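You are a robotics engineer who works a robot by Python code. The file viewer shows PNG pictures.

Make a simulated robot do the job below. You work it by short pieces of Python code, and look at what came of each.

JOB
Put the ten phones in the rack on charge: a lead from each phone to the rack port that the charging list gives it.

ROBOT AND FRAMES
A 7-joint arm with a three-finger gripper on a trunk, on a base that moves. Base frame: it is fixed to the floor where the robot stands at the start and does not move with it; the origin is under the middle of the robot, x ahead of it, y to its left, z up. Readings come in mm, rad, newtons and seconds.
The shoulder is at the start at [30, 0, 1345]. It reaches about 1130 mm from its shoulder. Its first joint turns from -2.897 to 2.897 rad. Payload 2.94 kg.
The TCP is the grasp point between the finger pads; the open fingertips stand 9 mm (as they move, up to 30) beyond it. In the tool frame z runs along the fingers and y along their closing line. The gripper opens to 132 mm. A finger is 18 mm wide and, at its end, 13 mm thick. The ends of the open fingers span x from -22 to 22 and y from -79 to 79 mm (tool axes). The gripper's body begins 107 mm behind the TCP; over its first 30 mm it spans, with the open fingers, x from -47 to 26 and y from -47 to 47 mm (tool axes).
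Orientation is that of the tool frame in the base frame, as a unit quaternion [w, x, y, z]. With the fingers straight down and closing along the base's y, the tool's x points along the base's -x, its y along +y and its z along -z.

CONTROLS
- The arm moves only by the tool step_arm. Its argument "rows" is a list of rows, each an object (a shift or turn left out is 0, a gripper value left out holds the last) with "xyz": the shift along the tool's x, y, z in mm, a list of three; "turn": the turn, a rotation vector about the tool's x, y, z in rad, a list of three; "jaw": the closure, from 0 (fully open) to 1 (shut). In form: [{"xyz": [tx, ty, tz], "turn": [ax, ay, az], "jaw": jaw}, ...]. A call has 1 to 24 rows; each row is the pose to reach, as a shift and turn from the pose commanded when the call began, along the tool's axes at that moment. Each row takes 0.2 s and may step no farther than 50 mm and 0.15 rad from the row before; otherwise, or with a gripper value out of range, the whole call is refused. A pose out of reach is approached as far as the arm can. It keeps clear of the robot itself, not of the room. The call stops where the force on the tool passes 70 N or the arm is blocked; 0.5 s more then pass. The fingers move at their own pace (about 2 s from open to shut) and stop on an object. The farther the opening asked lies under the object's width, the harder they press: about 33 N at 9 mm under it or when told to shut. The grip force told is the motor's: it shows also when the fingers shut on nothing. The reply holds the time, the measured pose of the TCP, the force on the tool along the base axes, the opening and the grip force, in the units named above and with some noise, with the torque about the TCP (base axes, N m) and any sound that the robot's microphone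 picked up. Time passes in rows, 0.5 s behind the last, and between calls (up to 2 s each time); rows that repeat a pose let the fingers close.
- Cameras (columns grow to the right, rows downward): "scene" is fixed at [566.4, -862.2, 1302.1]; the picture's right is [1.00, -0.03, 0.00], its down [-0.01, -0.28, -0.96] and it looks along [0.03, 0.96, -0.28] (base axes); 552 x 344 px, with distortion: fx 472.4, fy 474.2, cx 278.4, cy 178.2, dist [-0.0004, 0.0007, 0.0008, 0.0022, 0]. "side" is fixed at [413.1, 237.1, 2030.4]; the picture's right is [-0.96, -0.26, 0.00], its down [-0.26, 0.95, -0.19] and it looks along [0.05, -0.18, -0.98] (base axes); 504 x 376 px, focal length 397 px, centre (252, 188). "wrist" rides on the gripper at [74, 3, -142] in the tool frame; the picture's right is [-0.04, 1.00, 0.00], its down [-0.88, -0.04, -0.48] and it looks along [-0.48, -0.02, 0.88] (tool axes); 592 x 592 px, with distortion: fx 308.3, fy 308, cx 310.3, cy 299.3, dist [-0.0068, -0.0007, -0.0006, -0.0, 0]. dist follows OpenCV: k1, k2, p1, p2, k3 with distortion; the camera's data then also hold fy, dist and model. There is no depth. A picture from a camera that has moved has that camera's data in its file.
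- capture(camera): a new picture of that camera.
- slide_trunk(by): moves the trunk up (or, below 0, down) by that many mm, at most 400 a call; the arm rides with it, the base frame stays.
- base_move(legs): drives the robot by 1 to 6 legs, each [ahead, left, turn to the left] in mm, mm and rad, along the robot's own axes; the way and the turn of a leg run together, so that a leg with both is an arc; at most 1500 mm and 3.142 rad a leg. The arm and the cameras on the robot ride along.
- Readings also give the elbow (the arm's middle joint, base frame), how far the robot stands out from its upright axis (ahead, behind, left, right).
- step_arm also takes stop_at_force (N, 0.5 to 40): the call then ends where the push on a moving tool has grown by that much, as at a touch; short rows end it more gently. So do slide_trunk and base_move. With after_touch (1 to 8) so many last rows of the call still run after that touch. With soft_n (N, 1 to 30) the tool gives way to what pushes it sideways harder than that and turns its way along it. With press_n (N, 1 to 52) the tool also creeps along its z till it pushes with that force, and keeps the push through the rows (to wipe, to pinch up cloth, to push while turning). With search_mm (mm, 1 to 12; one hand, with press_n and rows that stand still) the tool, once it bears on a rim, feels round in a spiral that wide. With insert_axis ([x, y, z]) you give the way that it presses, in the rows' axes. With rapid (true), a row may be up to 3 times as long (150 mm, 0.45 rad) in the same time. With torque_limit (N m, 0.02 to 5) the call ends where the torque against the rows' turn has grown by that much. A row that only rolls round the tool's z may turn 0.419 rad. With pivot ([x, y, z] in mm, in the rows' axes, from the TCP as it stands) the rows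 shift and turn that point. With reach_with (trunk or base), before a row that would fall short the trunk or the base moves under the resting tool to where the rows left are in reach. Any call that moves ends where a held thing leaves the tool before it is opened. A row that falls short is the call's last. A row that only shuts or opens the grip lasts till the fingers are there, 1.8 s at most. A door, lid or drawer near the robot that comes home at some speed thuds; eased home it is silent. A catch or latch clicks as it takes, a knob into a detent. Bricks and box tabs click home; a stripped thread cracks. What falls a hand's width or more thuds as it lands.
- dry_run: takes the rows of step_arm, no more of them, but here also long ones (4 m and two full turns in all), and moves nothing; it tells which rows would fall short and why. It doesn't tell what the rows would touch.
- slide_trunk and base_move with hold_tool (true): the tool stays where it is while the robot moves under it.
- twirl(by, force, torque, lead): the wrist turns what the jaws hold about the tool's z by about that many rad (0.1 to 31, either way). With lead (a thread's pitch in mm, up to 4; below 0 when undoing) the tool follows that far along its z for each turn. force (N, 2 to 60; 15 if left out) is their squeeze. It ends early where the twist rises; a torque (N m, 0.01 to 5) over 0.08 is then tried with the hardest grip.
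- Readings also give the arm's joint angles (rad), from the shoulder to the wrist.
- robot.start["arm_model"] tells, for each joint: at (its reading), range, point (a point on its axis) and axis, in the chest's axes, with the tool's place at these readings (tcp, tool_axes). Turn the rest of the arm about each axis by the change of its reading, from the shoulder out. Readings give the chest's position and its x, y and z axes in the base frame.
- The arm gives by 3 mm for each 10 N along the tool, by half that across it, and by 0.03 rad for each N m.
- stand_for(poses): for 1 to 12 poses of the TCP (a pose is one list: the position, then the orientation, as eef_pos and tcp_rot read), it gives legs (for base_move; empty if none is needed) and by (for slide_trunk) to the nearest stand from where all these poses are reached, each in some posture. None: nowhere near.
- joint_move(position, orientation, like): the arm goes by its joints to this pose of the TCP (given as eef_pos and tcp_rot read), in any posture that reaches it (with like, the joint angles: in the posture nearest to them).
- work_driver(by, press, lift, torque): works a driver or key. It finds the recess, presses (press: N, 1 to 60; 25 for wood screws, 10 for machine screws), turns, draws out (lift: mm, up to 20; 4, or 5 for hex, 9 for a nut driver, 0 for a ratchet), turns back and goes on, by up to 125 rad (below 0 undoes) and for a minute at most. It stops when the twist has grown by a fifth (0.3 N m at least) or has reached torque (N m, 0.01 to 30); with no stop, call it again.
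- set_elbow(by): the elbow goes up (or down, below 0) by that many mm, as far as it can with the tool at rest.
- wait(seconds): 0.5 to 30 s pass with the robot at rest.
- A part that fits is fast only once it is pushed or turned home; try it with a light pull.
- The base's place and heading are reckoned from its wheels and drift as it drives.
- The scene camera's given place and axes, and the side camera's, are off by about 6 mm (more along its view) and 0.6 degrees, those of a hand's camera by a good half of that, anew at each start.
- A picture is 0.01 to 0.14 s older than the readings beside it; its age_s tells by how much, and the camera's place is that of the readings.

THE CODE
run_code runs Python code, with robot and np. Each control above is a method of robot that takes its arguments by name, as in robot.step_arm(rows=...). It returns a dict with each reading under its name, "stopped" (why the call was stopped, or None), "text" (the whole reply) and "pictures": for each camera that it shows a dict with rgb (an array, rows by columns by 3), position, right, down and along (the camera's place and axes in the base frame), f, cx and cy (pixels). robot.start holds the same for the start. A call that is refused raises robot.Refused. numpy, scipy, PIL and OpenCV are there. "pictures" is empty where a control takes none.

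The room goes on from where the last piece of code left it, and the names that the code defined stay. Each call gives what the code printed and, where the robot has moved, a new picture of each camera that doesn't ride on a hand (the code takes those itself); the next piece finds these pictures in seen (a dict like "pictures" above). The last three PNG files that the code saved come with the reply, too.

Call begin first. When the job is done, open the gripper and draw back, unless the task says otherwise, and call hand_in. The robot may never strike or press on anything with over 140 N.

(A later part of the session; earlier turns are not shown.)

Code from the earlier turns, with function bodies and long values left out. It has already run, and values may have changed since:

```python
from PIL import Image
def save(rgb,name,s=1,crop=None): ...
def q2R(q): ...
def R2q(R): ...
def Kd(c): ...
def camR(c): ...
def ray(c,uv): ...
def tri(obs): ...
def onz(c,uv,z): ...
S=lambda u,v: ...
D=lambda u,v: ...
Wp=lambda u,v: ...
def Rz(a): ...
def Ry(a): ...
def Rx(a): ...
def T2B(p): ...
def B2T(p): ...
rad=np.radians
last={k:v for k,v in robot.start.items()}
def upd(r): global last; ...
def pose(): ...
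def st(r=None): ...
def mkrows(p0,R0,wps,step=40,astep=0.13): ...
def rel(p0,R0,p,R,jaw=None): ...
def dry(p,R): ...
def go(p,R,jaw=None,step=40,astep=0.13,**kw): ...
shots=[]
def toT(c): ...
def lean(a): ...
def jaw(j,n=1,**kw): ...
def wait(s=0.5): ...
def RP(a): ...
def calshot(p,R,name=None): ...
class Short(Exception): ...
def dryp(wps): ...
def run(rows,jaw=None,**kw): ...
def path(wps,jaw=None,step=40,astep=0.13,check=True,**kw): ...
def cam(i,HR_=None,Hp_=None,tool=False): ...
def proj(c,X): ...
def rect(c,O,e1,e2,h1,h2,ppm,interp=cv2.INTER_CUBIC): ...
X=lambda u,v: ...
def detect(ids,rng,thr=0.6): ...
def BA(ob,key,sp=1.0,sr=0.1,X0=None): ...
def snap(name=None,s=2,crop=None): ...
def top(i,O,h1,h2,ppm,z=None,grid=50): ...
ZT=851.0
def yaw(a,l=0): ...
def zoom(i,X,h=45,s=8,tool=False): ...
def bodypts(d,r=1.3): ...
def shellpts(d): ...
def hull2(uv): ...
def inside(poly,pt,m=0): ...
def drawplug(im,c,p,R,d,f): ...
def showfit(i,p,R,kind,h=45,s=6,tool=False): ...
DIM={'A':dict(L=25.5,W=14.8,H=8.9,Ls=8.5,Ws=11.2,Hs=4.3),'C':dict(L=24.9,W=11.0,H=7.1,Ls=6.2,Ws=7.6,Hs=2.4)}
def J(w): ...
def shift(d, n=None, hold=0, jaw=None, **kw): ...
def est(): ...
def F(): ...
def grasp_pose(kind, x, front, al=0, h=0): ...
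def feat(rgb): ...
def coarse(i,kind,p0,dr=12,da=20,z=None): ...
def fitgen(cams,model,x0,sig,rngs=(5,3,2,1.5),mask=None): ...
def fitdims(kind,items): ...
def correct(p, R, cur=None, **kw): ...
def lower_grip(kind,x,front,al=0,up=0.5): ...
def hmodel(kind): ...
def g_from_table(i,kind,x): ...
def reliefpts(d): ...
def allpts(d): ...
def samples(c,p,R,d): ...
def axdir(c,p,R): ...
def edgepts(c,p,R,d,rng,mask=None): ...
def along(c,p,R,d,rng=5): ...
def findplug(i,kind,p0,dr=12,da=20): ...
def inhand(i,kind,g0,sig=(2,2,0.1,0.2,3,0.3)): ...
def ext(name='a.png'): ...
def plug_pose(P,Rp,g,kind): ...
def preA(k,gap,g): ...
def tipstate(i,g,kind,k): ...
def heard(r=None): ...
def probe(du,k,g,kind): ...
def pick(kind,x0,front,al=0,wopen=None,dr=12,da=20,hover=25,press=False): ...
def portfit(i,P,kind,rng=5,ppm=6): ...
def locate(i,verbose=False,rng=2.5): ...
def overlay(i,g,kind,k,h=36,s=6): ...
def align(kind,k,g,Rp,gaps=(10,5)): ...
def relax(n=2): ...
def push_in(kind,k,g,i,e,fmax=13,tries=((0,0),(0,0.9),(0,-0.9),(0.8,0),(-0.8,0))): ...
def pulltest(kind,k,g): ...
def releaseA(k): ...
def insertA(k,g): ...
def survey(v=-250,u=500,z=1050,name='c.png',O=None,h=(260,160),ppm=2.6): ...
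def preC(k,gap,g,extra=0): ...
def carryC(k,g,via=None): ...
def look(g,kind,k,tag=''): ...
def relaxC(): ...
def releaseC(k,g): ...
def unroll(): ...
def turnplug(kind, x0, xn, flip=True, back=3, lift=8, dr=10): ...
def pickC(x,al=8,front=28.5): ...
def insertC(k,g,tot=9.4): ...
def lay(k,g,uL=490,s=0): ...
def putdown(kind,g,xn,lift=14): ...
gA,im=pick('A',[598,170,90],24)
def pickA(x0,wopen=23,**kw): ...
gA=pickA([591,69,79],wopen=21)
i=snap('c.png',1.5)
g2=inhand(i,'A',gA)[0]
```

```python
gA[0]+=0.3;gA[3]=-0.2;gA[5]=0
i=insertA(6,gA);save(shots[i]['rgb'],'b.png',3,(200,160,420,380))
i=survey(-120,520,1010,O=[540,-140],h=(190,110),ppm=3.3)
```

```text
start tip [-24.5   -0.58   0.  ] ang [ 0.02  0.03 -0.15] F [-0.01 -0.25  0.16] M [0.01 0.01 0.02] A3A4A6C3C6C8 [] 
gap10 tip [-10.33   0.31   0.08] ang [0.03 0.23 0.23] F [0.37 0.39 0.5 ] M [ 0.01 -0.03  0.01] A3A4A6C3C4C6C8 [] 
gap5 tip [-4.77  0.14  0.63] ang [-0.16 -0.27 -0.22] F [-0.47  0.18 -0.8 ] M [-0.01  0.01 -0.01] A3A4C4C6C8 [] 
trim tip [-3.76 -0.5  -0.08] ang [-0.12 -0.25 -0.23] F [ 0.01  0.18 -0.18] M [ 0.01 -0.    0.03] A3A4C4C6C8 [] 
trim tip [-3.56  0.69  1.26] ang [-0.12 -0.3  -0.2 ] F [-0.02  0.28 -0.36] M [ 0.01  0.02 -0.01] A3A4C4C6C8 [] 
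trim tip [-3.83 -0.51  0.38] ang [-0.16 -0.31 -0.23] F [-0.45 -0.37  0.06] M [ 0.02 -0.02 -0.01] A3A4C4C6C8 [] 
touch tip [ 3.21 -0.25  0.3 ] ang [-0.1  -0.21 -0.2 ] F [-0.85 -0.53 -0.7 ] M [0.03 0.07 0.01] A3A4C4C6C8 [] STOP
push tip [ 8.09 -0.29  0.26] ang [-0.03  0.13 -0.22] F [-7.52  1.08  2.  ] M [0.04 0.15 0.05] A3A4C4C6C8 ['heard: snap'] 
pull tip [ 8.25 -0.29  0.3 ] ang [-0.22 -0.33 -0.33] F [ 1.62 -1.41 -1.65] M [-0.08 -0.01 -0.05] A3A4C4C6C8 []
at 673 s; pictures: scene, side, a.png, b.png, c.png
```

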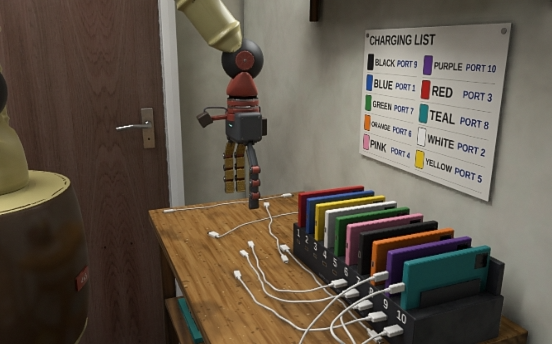

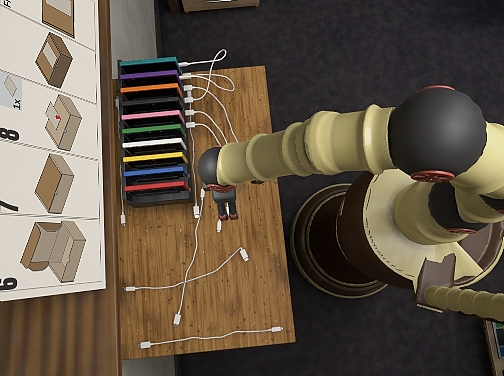

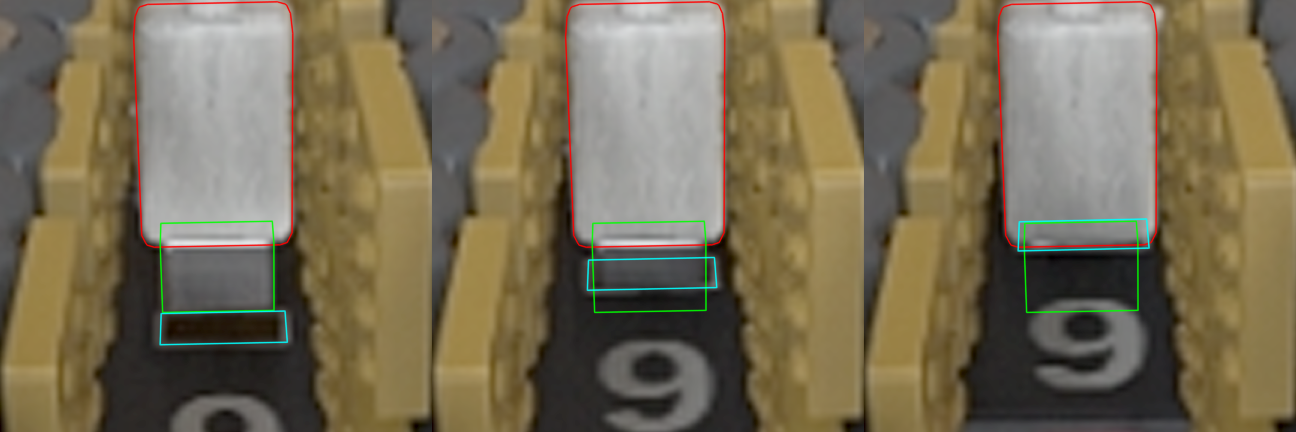

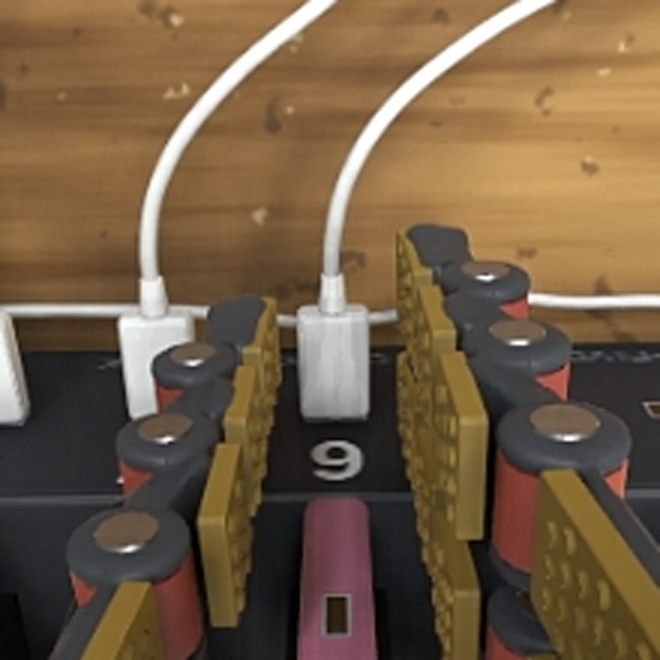

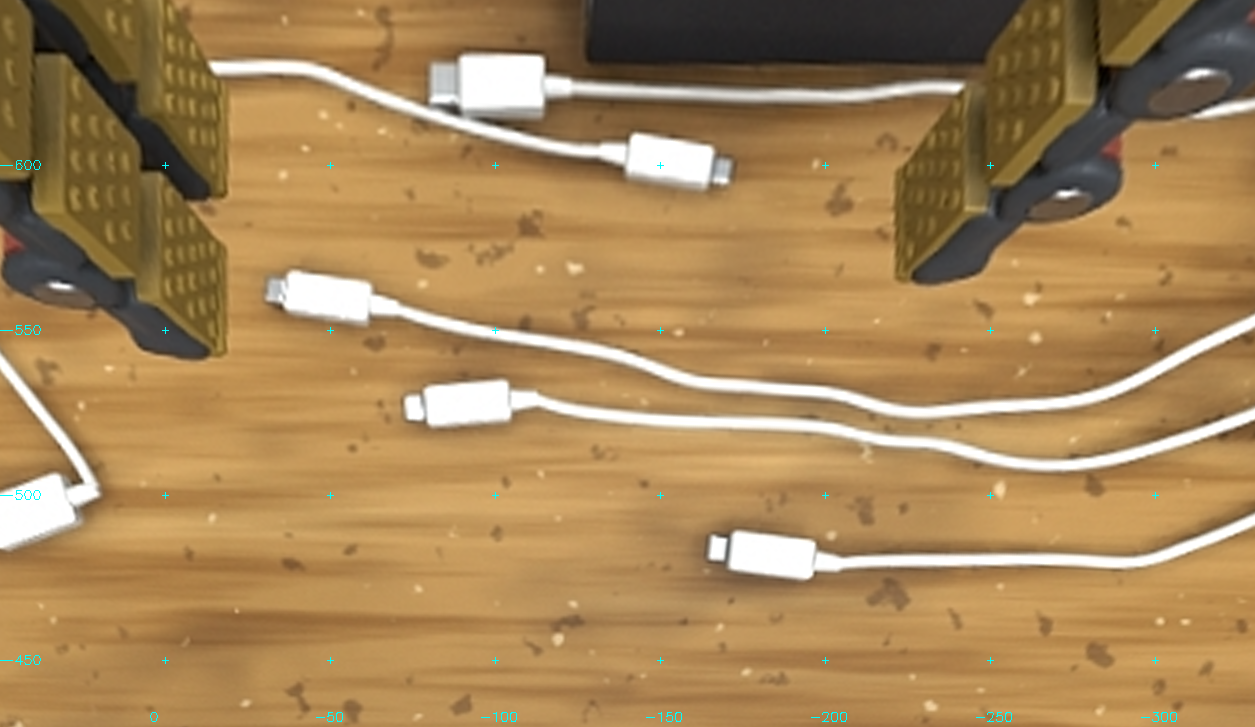

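```python
def pickC(x,al=8,front=28.5,wopen=20):
    go(*grasp_pose('C',x,front,al,70),jaw=J(wopen),step=30)
    g,im=pick('C',x,front,al,wopen=wopen);Image.fromarray(im).save('a.png')
    if not 11<last['gripper_width']<13: raise Short('width')
    return np.array([g[0]+0.25,-0.6,g[2],g[3]+0.15,0,0])
x,info,im=findplug(i,'C',[562,-37,82]);print(x,info)
gC=pickC(x,wopen=17.5);print(gC)
carryC(8,gC);wait(.5);st();i=snap('c.png',1.5);ext('b.png')
```

```text
[562.01 -36.78  82.41] {'n': 52, 'rms': 0.31, 'sc': 0.79}
hover [561.52 -36.88  81.42] {'n': 70, 'rms': 0.18, 'sc': 0.9}
touch True h -0.3 F [ 1.36 -0.09  0.2 ] g0 [-29.05   0.8   32.44   8.11   0.     0.  ] {'n': 82, 'rms': 0.2, 'sc': 0.85}
shut 11.7 [-29.53  -0.58  32.49   7.99   0.04   0.06] {'n': 83, 'rms': 0.27} [-0.21  0.02  0.74]
lifted 11.7 [-29.53  -0.55  32.48   7.87   0.13   0.14] {'n': 83, 'rms': 0.29}
[-29.28  -0.6   32.48   8.02   0.     0.  ]
t 697.0 p [ 558.31 -410.62  962.1 ] z [ 0.18 -0.98  0.  ] x [-0.98 -0.18  0.  ] F [ 0.01  0.85 -0.4 ] w 11.7 gf 32.3 stop None q [-0.09  0.43  1.4   0.91 -2.    1.4   1.22]
at 697 s; pictures: scene, side, a.png, c.png, b.png
```

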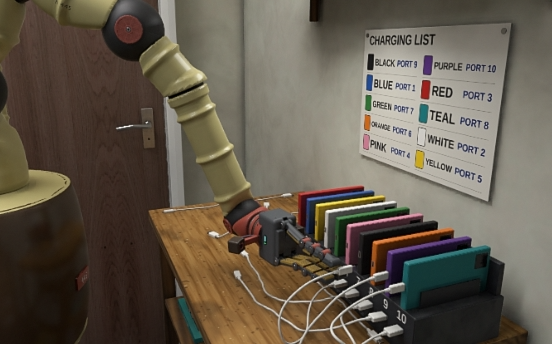

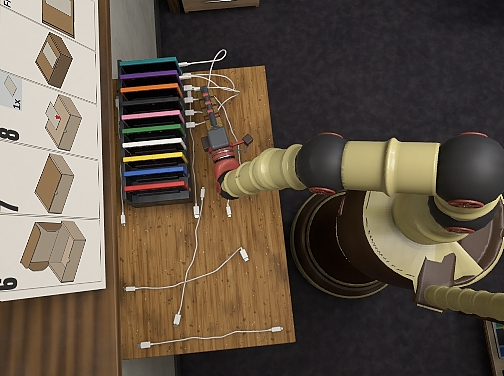

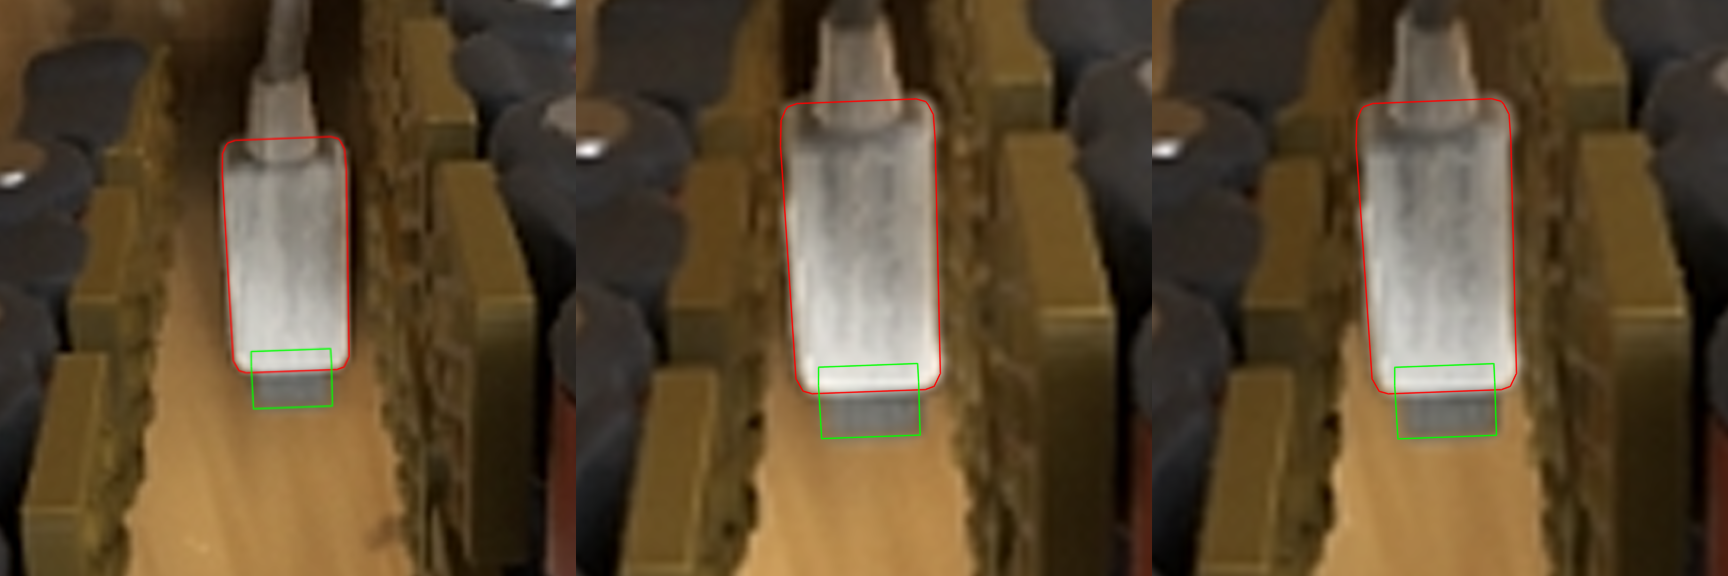

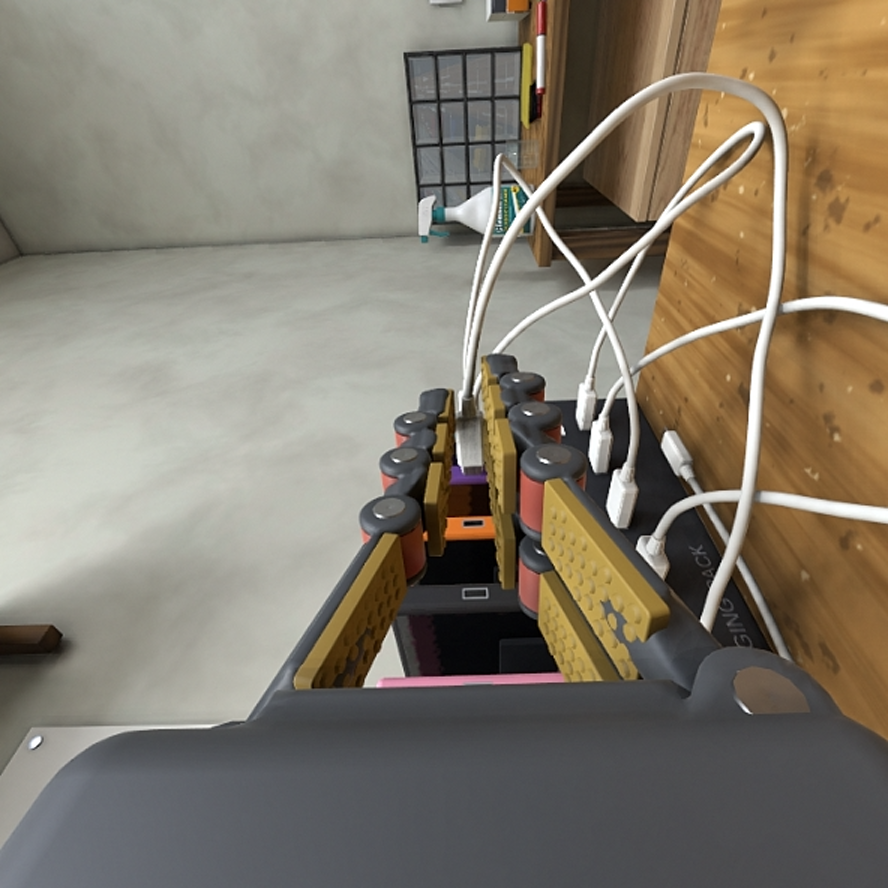

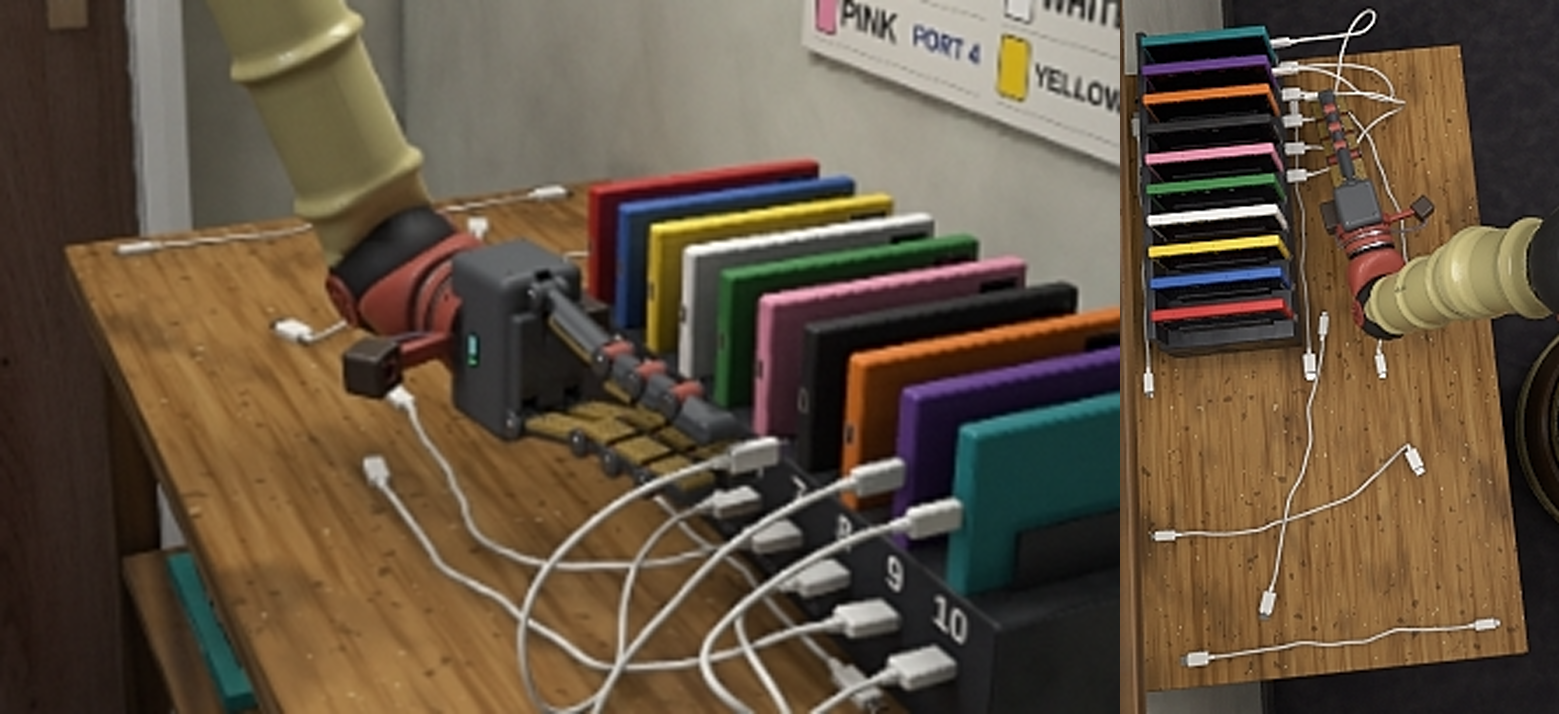

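```python
insertC(8,gC)
i=survey(-290,500,1060,O=[520,-330],h=(250,130),ppm=2.7)
```

```text
start tip [-33.    -0.23  -0.12] ang [-0.   -0.    2.58] F [ 0.23 -0.09 -0.29] M [-0.01 -0.02  0.  ] C7C8 [] 
gap15 tip [-16.83   0.16   0.67] ang [-0.1   0.19  1.01] F [-1.15 -0.2   0.2 ] M [ 0.03  0.02 -0.02] C6C7C8 [] 
gap6 tip [-5.94 -0.25 -0.17] ang [0.33 0.03 1.37] F [ 0.7   0.16 -0.2 ] M [0.03 0.03 0.01] C6C7C8 [] 
trim tip [-3.02  0.26  0.67] ang [ 0.11 -0.38  1.49] F [0.35 0.11 0.04] M [-0.02 -0.02  0.  ] C6C7 [] 
trim tip [-3.18  0.32  0.83] ang [ 0.04 -0.33  1.53] F [ 0.16  0.01 -0.38] M [-0.02 -0.02 -0.01] C6C7 [] 
trim tip [-4.09 -0.77 -0.06] ang [ 0.02 -0.3   1.5 ] F [0.39 0.14 0.  ] M [0.   0.01 0.03] C6C7C8 [] 
touch tip [ 3.14 -0.85  0.1 ] ang [ 0.03 -0.35  1.37] F [-0.62  0.35  0.  ] M [-0.    0.05 -0.03] C6C7 [] STOP
push tip [ 4.2  -0.85  0.09] ang [ 0.01 -0.32  0.87] F [-9.84  0.9   2.4 ] M [-0.07 -0.07 -0.21] C6C7 [] 
push tip [ 7.46 -1.26 -0.21] ang [-0.13 -0.41  0.74] F [-11.66   1.71   3.4 ] M [-0.07 -0.08 -0.31] C6C7 ['heard: snap'] 
relaxed tip [7.17 0.05 0.43] ang [ 0.2  -0.13  1.34] F [-1.64 -0.18 -1.62] M [ 0.03  0.05 -0.04] C6C7 [] 
pull tip [ 7.19 -0.    0.29] ang [ 0.18 -0.23  1.36] F [-0.72  0.1  -1.44] M [ 0.04  0.05 -0.03] C6C7 []
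at 727 s; pictures: scene, side, a.png, b.png, c.png
```

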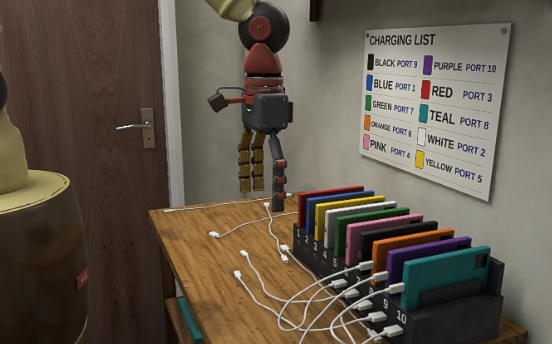

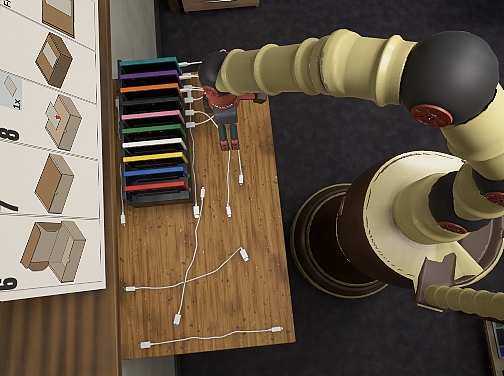

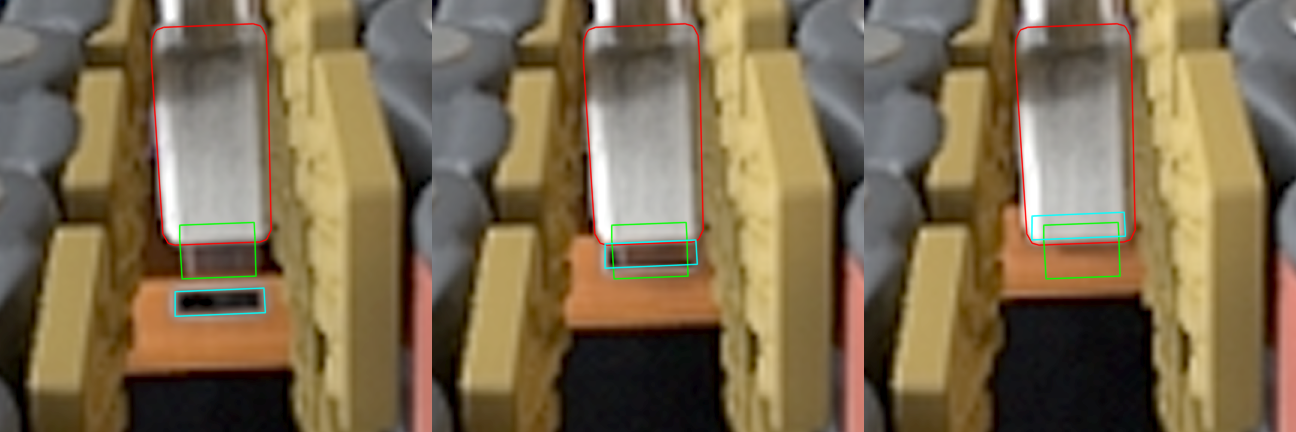

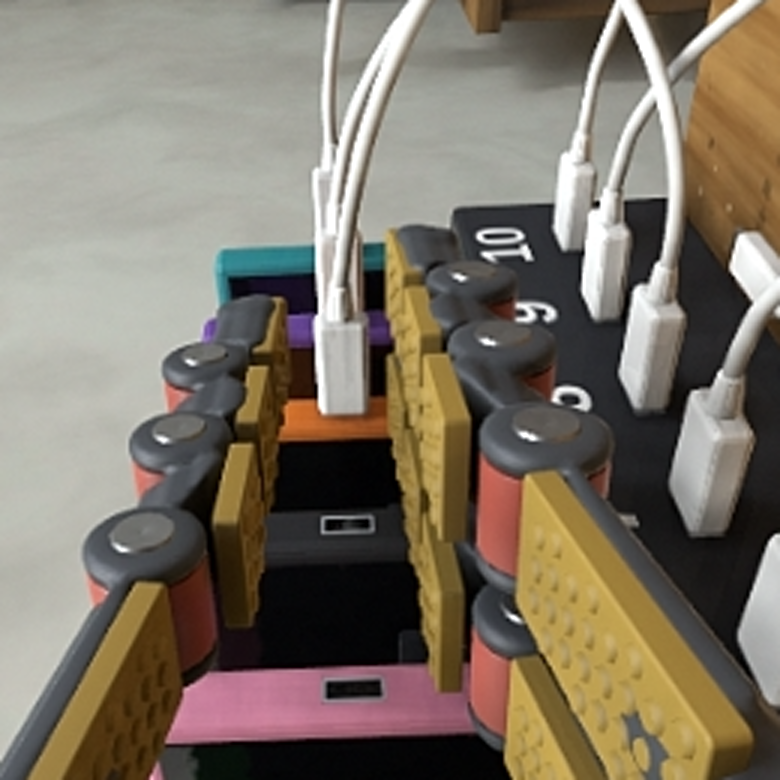

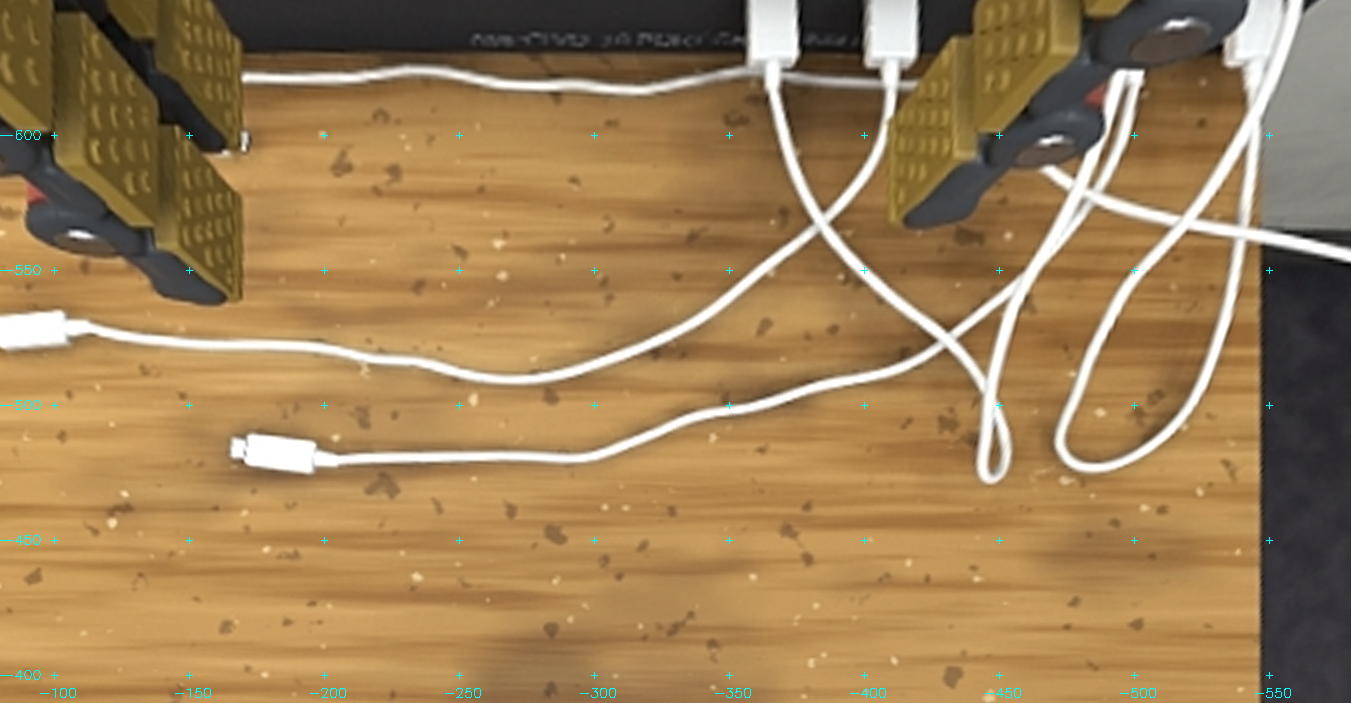

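```python
x,info,im=findplug(i,'C',[484,-171,85]);print(x,info)
gC=pickC(x);print(gC)
carryC(7,gC);wait(.5);st();i=snap('c.png',1.5);ext('b.png')
```

```text
[ 483.77 -171.64   83.01] {'n': 52, 'rms': 0.24, 'sc': 0.84}
hover [ 483.2  -171.15   82.97] {'n': 70, 'rms': 0.18, 'sc': 0.9}
touch True h -0.8 F [0.08 1.04 1.7 ] g0 [-28.51  -0.33  31.77   7.99   0.     0.  ] {'n': 84, 'rms': 0.19, 'sc': 0.92}
shut 12.1 [-29.33  -0.57  31.86   7.84  -0.08   0.05] {'n': 84, 'rms': 0.31} [0.1  0.54 0.76]
lifted 12.1 [-29.36  -0.53  31.86   7.71   0.05   0.12] {'n': 83, 'rms': 0.31}
[-29.11  -0.6   31.86   7.86   0.     0.  ]
t 749.0 p [ 556.5  -369.19  962.7 ] z [ 0.17 -0.99 -0.  ] x [-0.99 -0.17 -0.  ] F [-0.42 -0.27 -0.3 ] w 12.1 gf 33.4 stop None q [-0.17  0.44  1.39  0.94 -1.91  1.44  1.23]
at 749 s; pictures: scene, side, a.png, c.png, b.png
```

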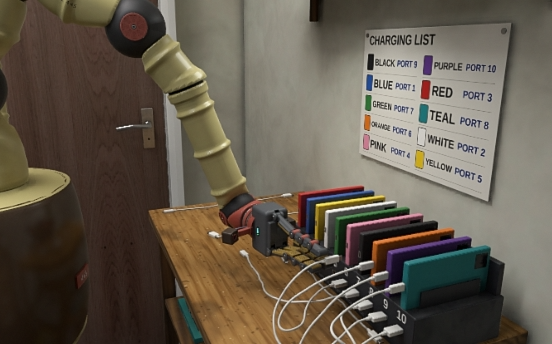

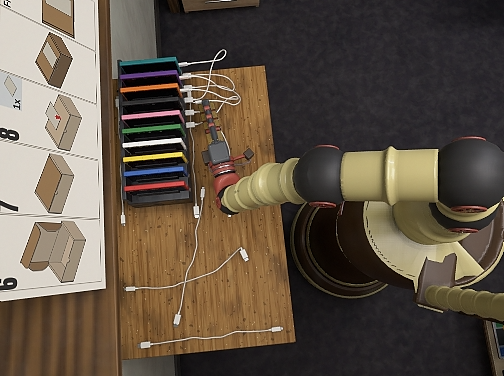

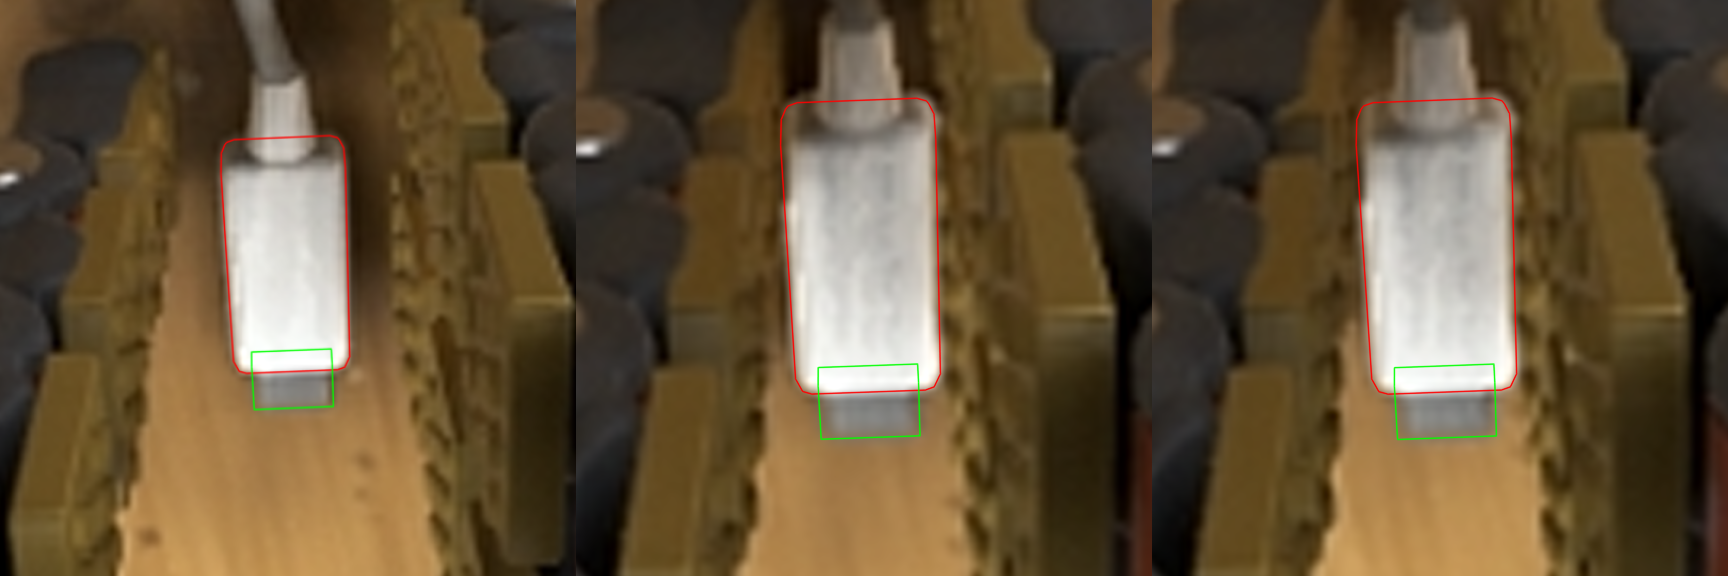

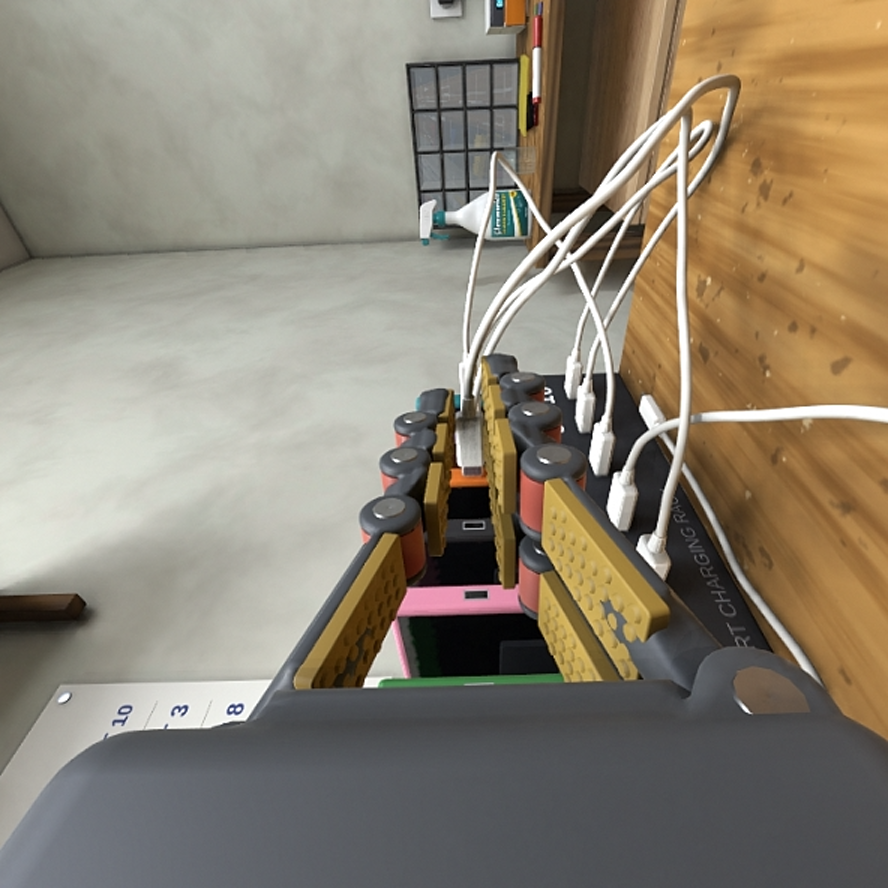

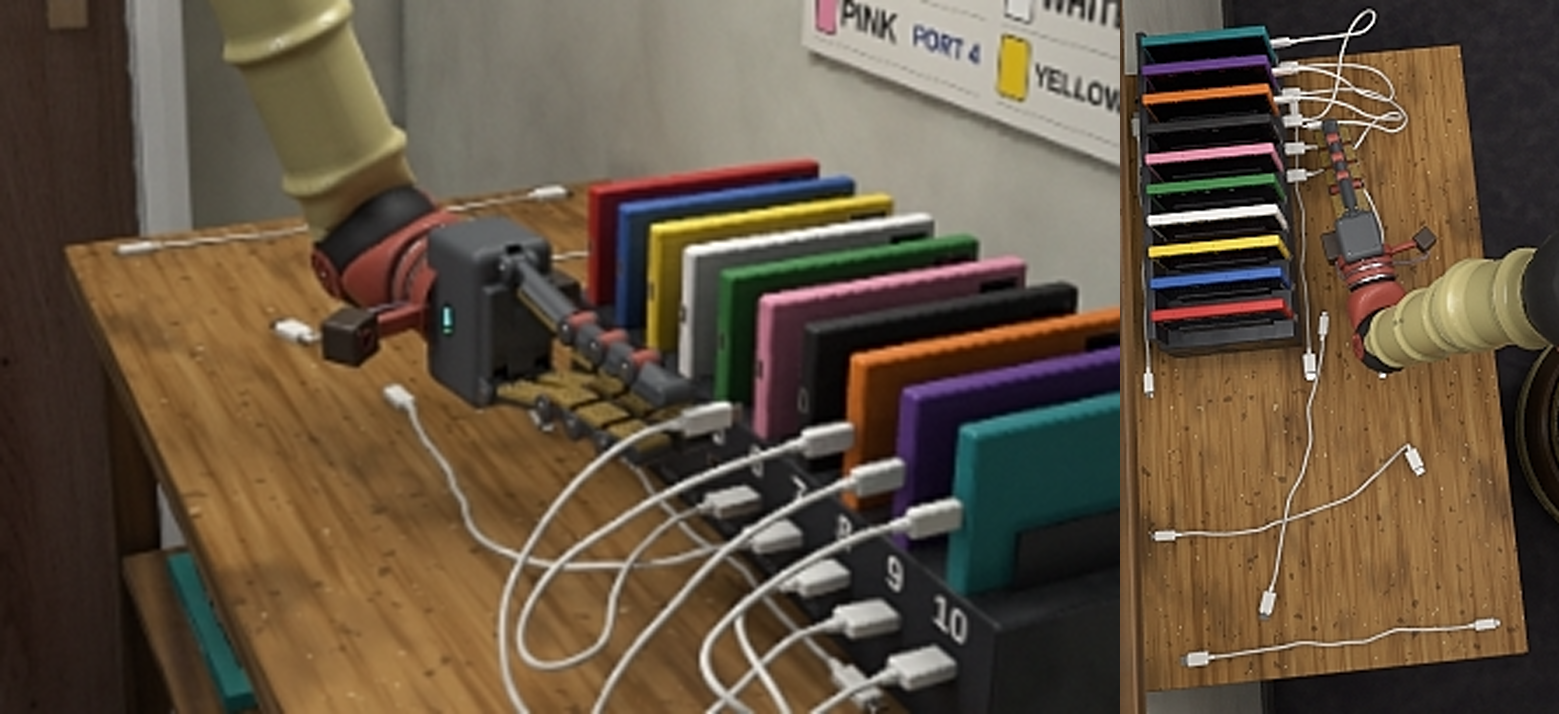

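```python
insertC(7,gC)
i=survey(20,540,1080,O=[620,20],h=(290,250),ppm=2.2)
```

```text
start tip [-35.35   1.27   0.17] ang [ 0.13 -0.03  1.79] F [-0.2   0.29 -0.04] M [0.   0.03 0.  ] C6C7 [] 
gap15 tip [-13.83  -1.19  -0.05] ang [0.14 0.06 1.79] F [ 0.15 -0.17  0.8 ] M [-0.01  0.01 -0.02] C5C6C7 [] 
gap6 tip [-6.17  0.27  0.87] ang [-0.24 -0.22  1.42] F [-0.94 -0.49  0.2 ] M [-0.02 -0.02  0.02] C5C6 [] 
trim tip [-2.85  0.38 -0.12] ang [-0.26 -0.22  1.41] F [ 0.25  0.17 -0.23] M [-0.01  0.01 -0.01] C5C6 [] 
trim tip [-3.33 -0.67  0.31] ang [-0.24 -0.21  1.34] F [ 0.26  0.06 -0.04] M [ 0.05 -0.02 -0.01] C5C6 [] 
trim tip [-4.25 -0.17 -0.18] ang [-0.17 -0.24  1.38] F [ 0.    0.15 -0.21] M [ 0.02 -0.02 -0.02] C5C6C7 [] 
touch tip [ 2.48  0.17 -0.38] ang [-0.21 -0.19  1.29] F [-0.81 -0.44  0.7 ] M [-0.02  0.02 -0.06] C5C6 [] STOP
push tip [ 6.75 -0.25 -0.04] ang [-0.09 -0.14  0.78] F [-6.62 -0.77  0.2 ] M [-0.02  0.01 -0.18] C5C6 ['heard: snap'] 
relaxed tip [6.83 0.07 0.07] ang [-0.2  -0.19  1.33] F [-0.97  0.09 -0.54] M [ 0.01  0.04 -0.03] C5C6 [] 
pull tip [6.04 0.44 0.21] ang [-0.24 -0.13  1.36] F [ 0.66 -0.59 -0.8 ] M [ 0.05  0.05 -0.02] C5C6 []
at 777 s; pictures: scene, side, a.png, b.png, c.png
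```

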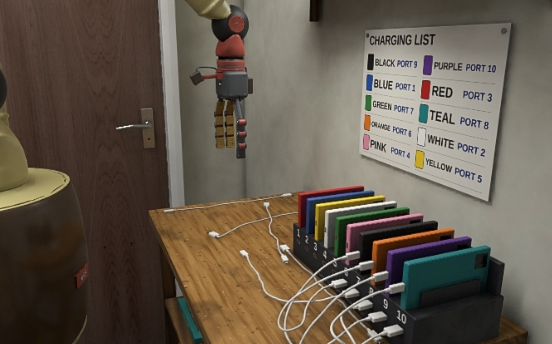

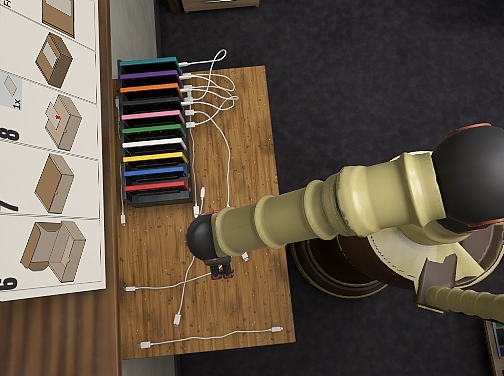

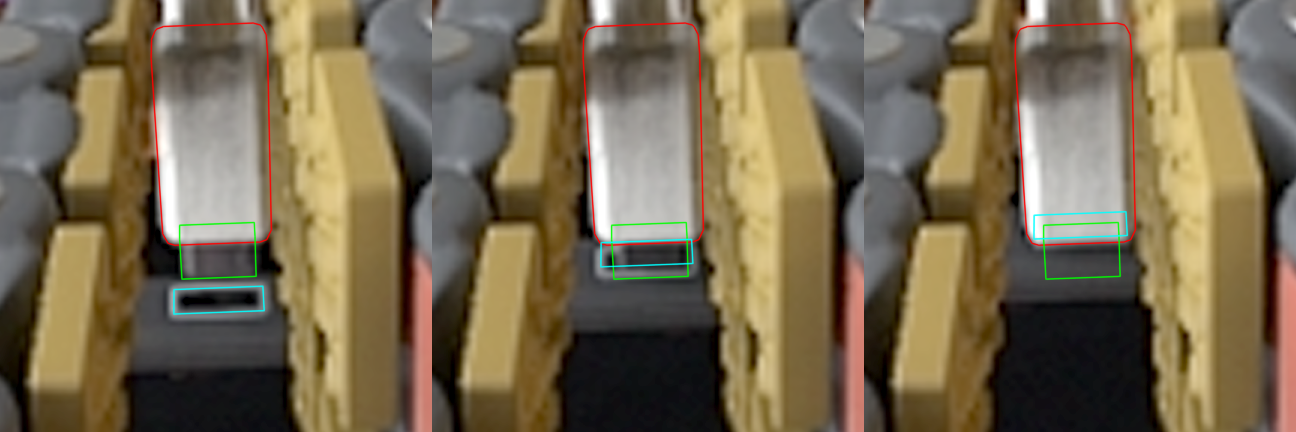

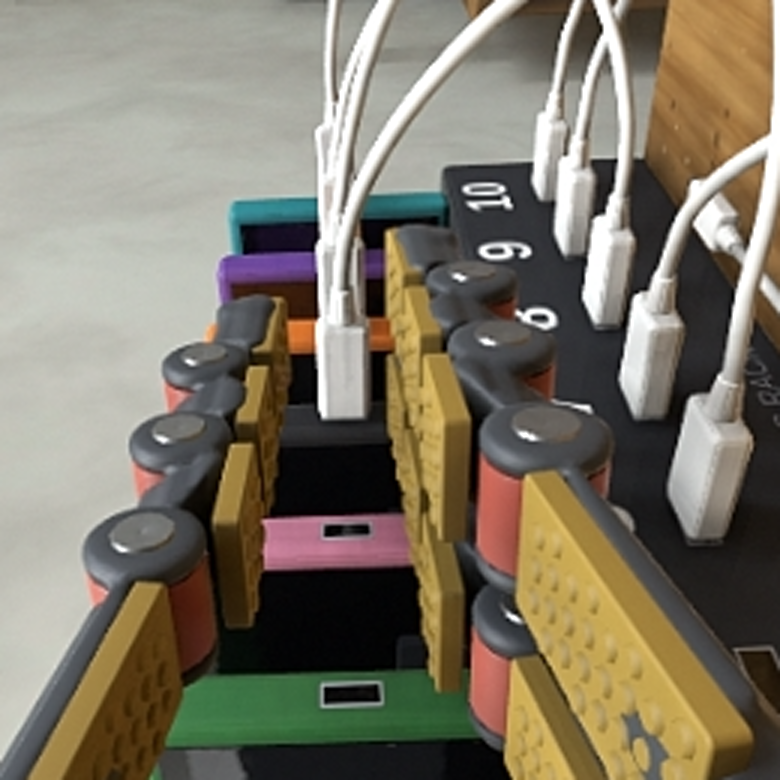

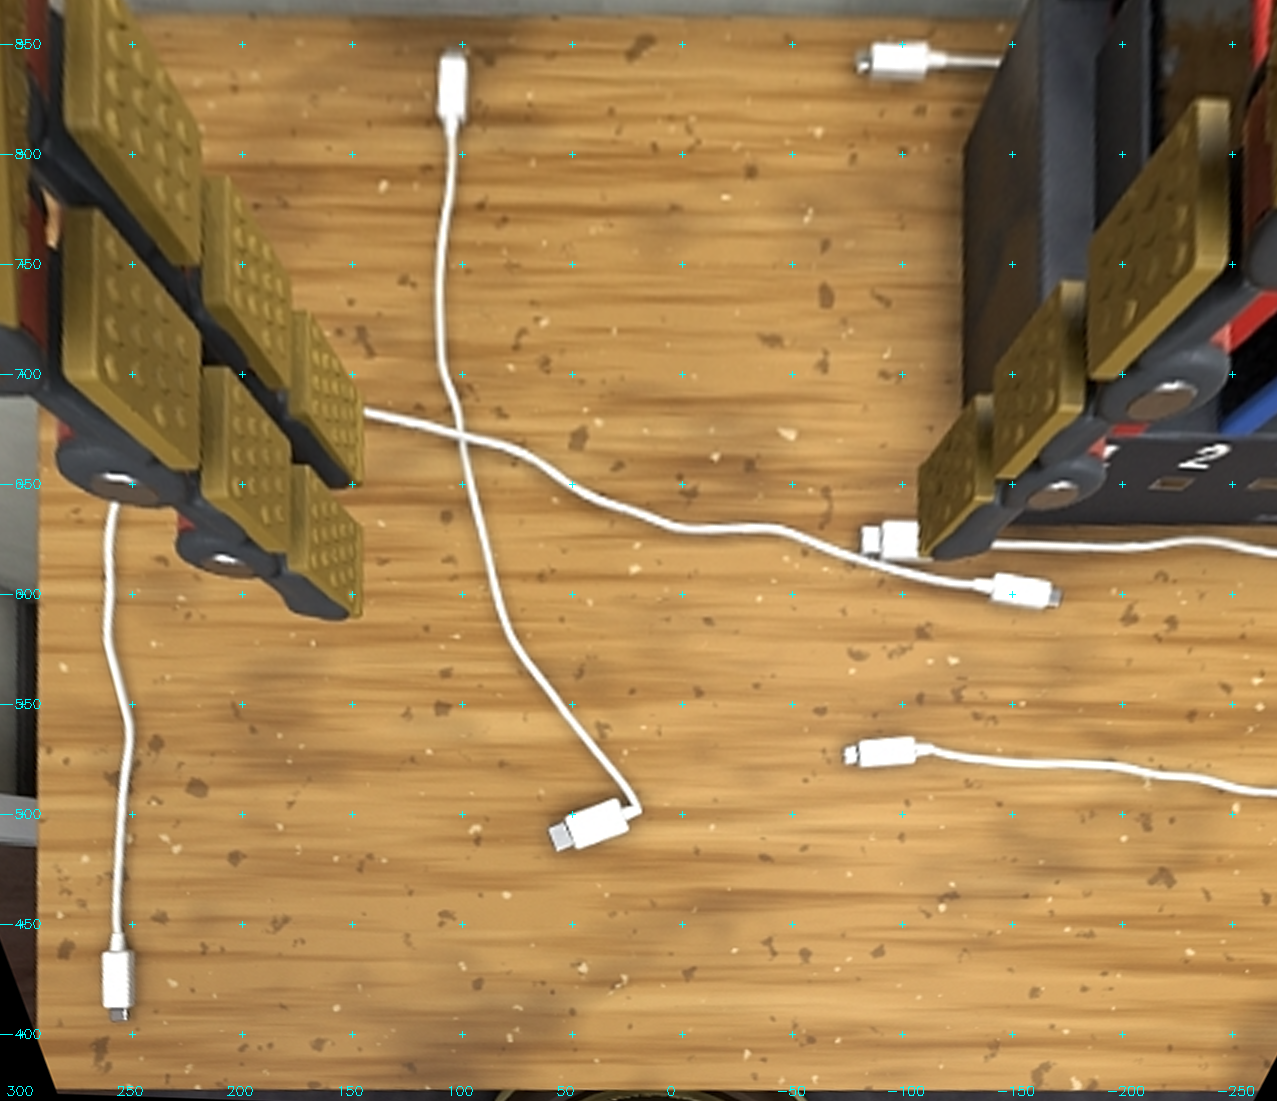

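```python
x,info,im=findplug(i,'A',[491,53,108]);print(x,info)
x7,info,im=findplug(i,'C',[528,-80,94]);print(x7,info)
turnplug('A',x,[470,165,155],flip=False,back=3,lift=12)
go([520,-60,960],yaw(94),jaw=J(20))
g,im=pick('C',x7,24,0);Image.fromarray(im).save('a.png')
shift([0,-10,15],2);putdown('C',g,[422,-112,110])
i=survey(40,520,1080,O=[600,40],h=(270,240),ppm=2.2)
```

```text
[491.44  50.52 110.33] {'n': 60, 'rms': 0.14, 'sc': 0.87}
[527.65 -81.38  94.55] {'n': 48, 'rms': 0.16, 'sc': 0.77}
[490.32  49.3  109.91] {'n': 99, 'rms': 0.22, 'sc': 0.93}
h 0.04737869736020528
w 15.9
hover [526.06 -80.08  94.41] {'n': 77, 'rms': 0.24, 'sc': 0.92}
touch True h 0.1 F [-0.03 -0.63 -0.8 ] g0 [-25.46   0.75  25.63  -0.07   0.     0.  ] {'n': 85, 'rms': 0.25, 'sc': 0.78}
 trimmed [-1.45  1.36  0.  ] [-24.01  -0.34  25.57  -0.05   0.     0.  ] [-0.61 -0.19  0.1 ]
shut 12.0 [-24.74  -0.99  25.58  -0.04  -1.94   0.06] {'n': 84, 'rms': 0.26} [-0.37 -0.2   0.14]
lifted 12.0 [-24.75  -0.98  25.58  -0.04  -1.87   0.11] {'n': 84, 'rms': 0.27}
at 827 s; pictures: scene, side, a.png, c.png
```

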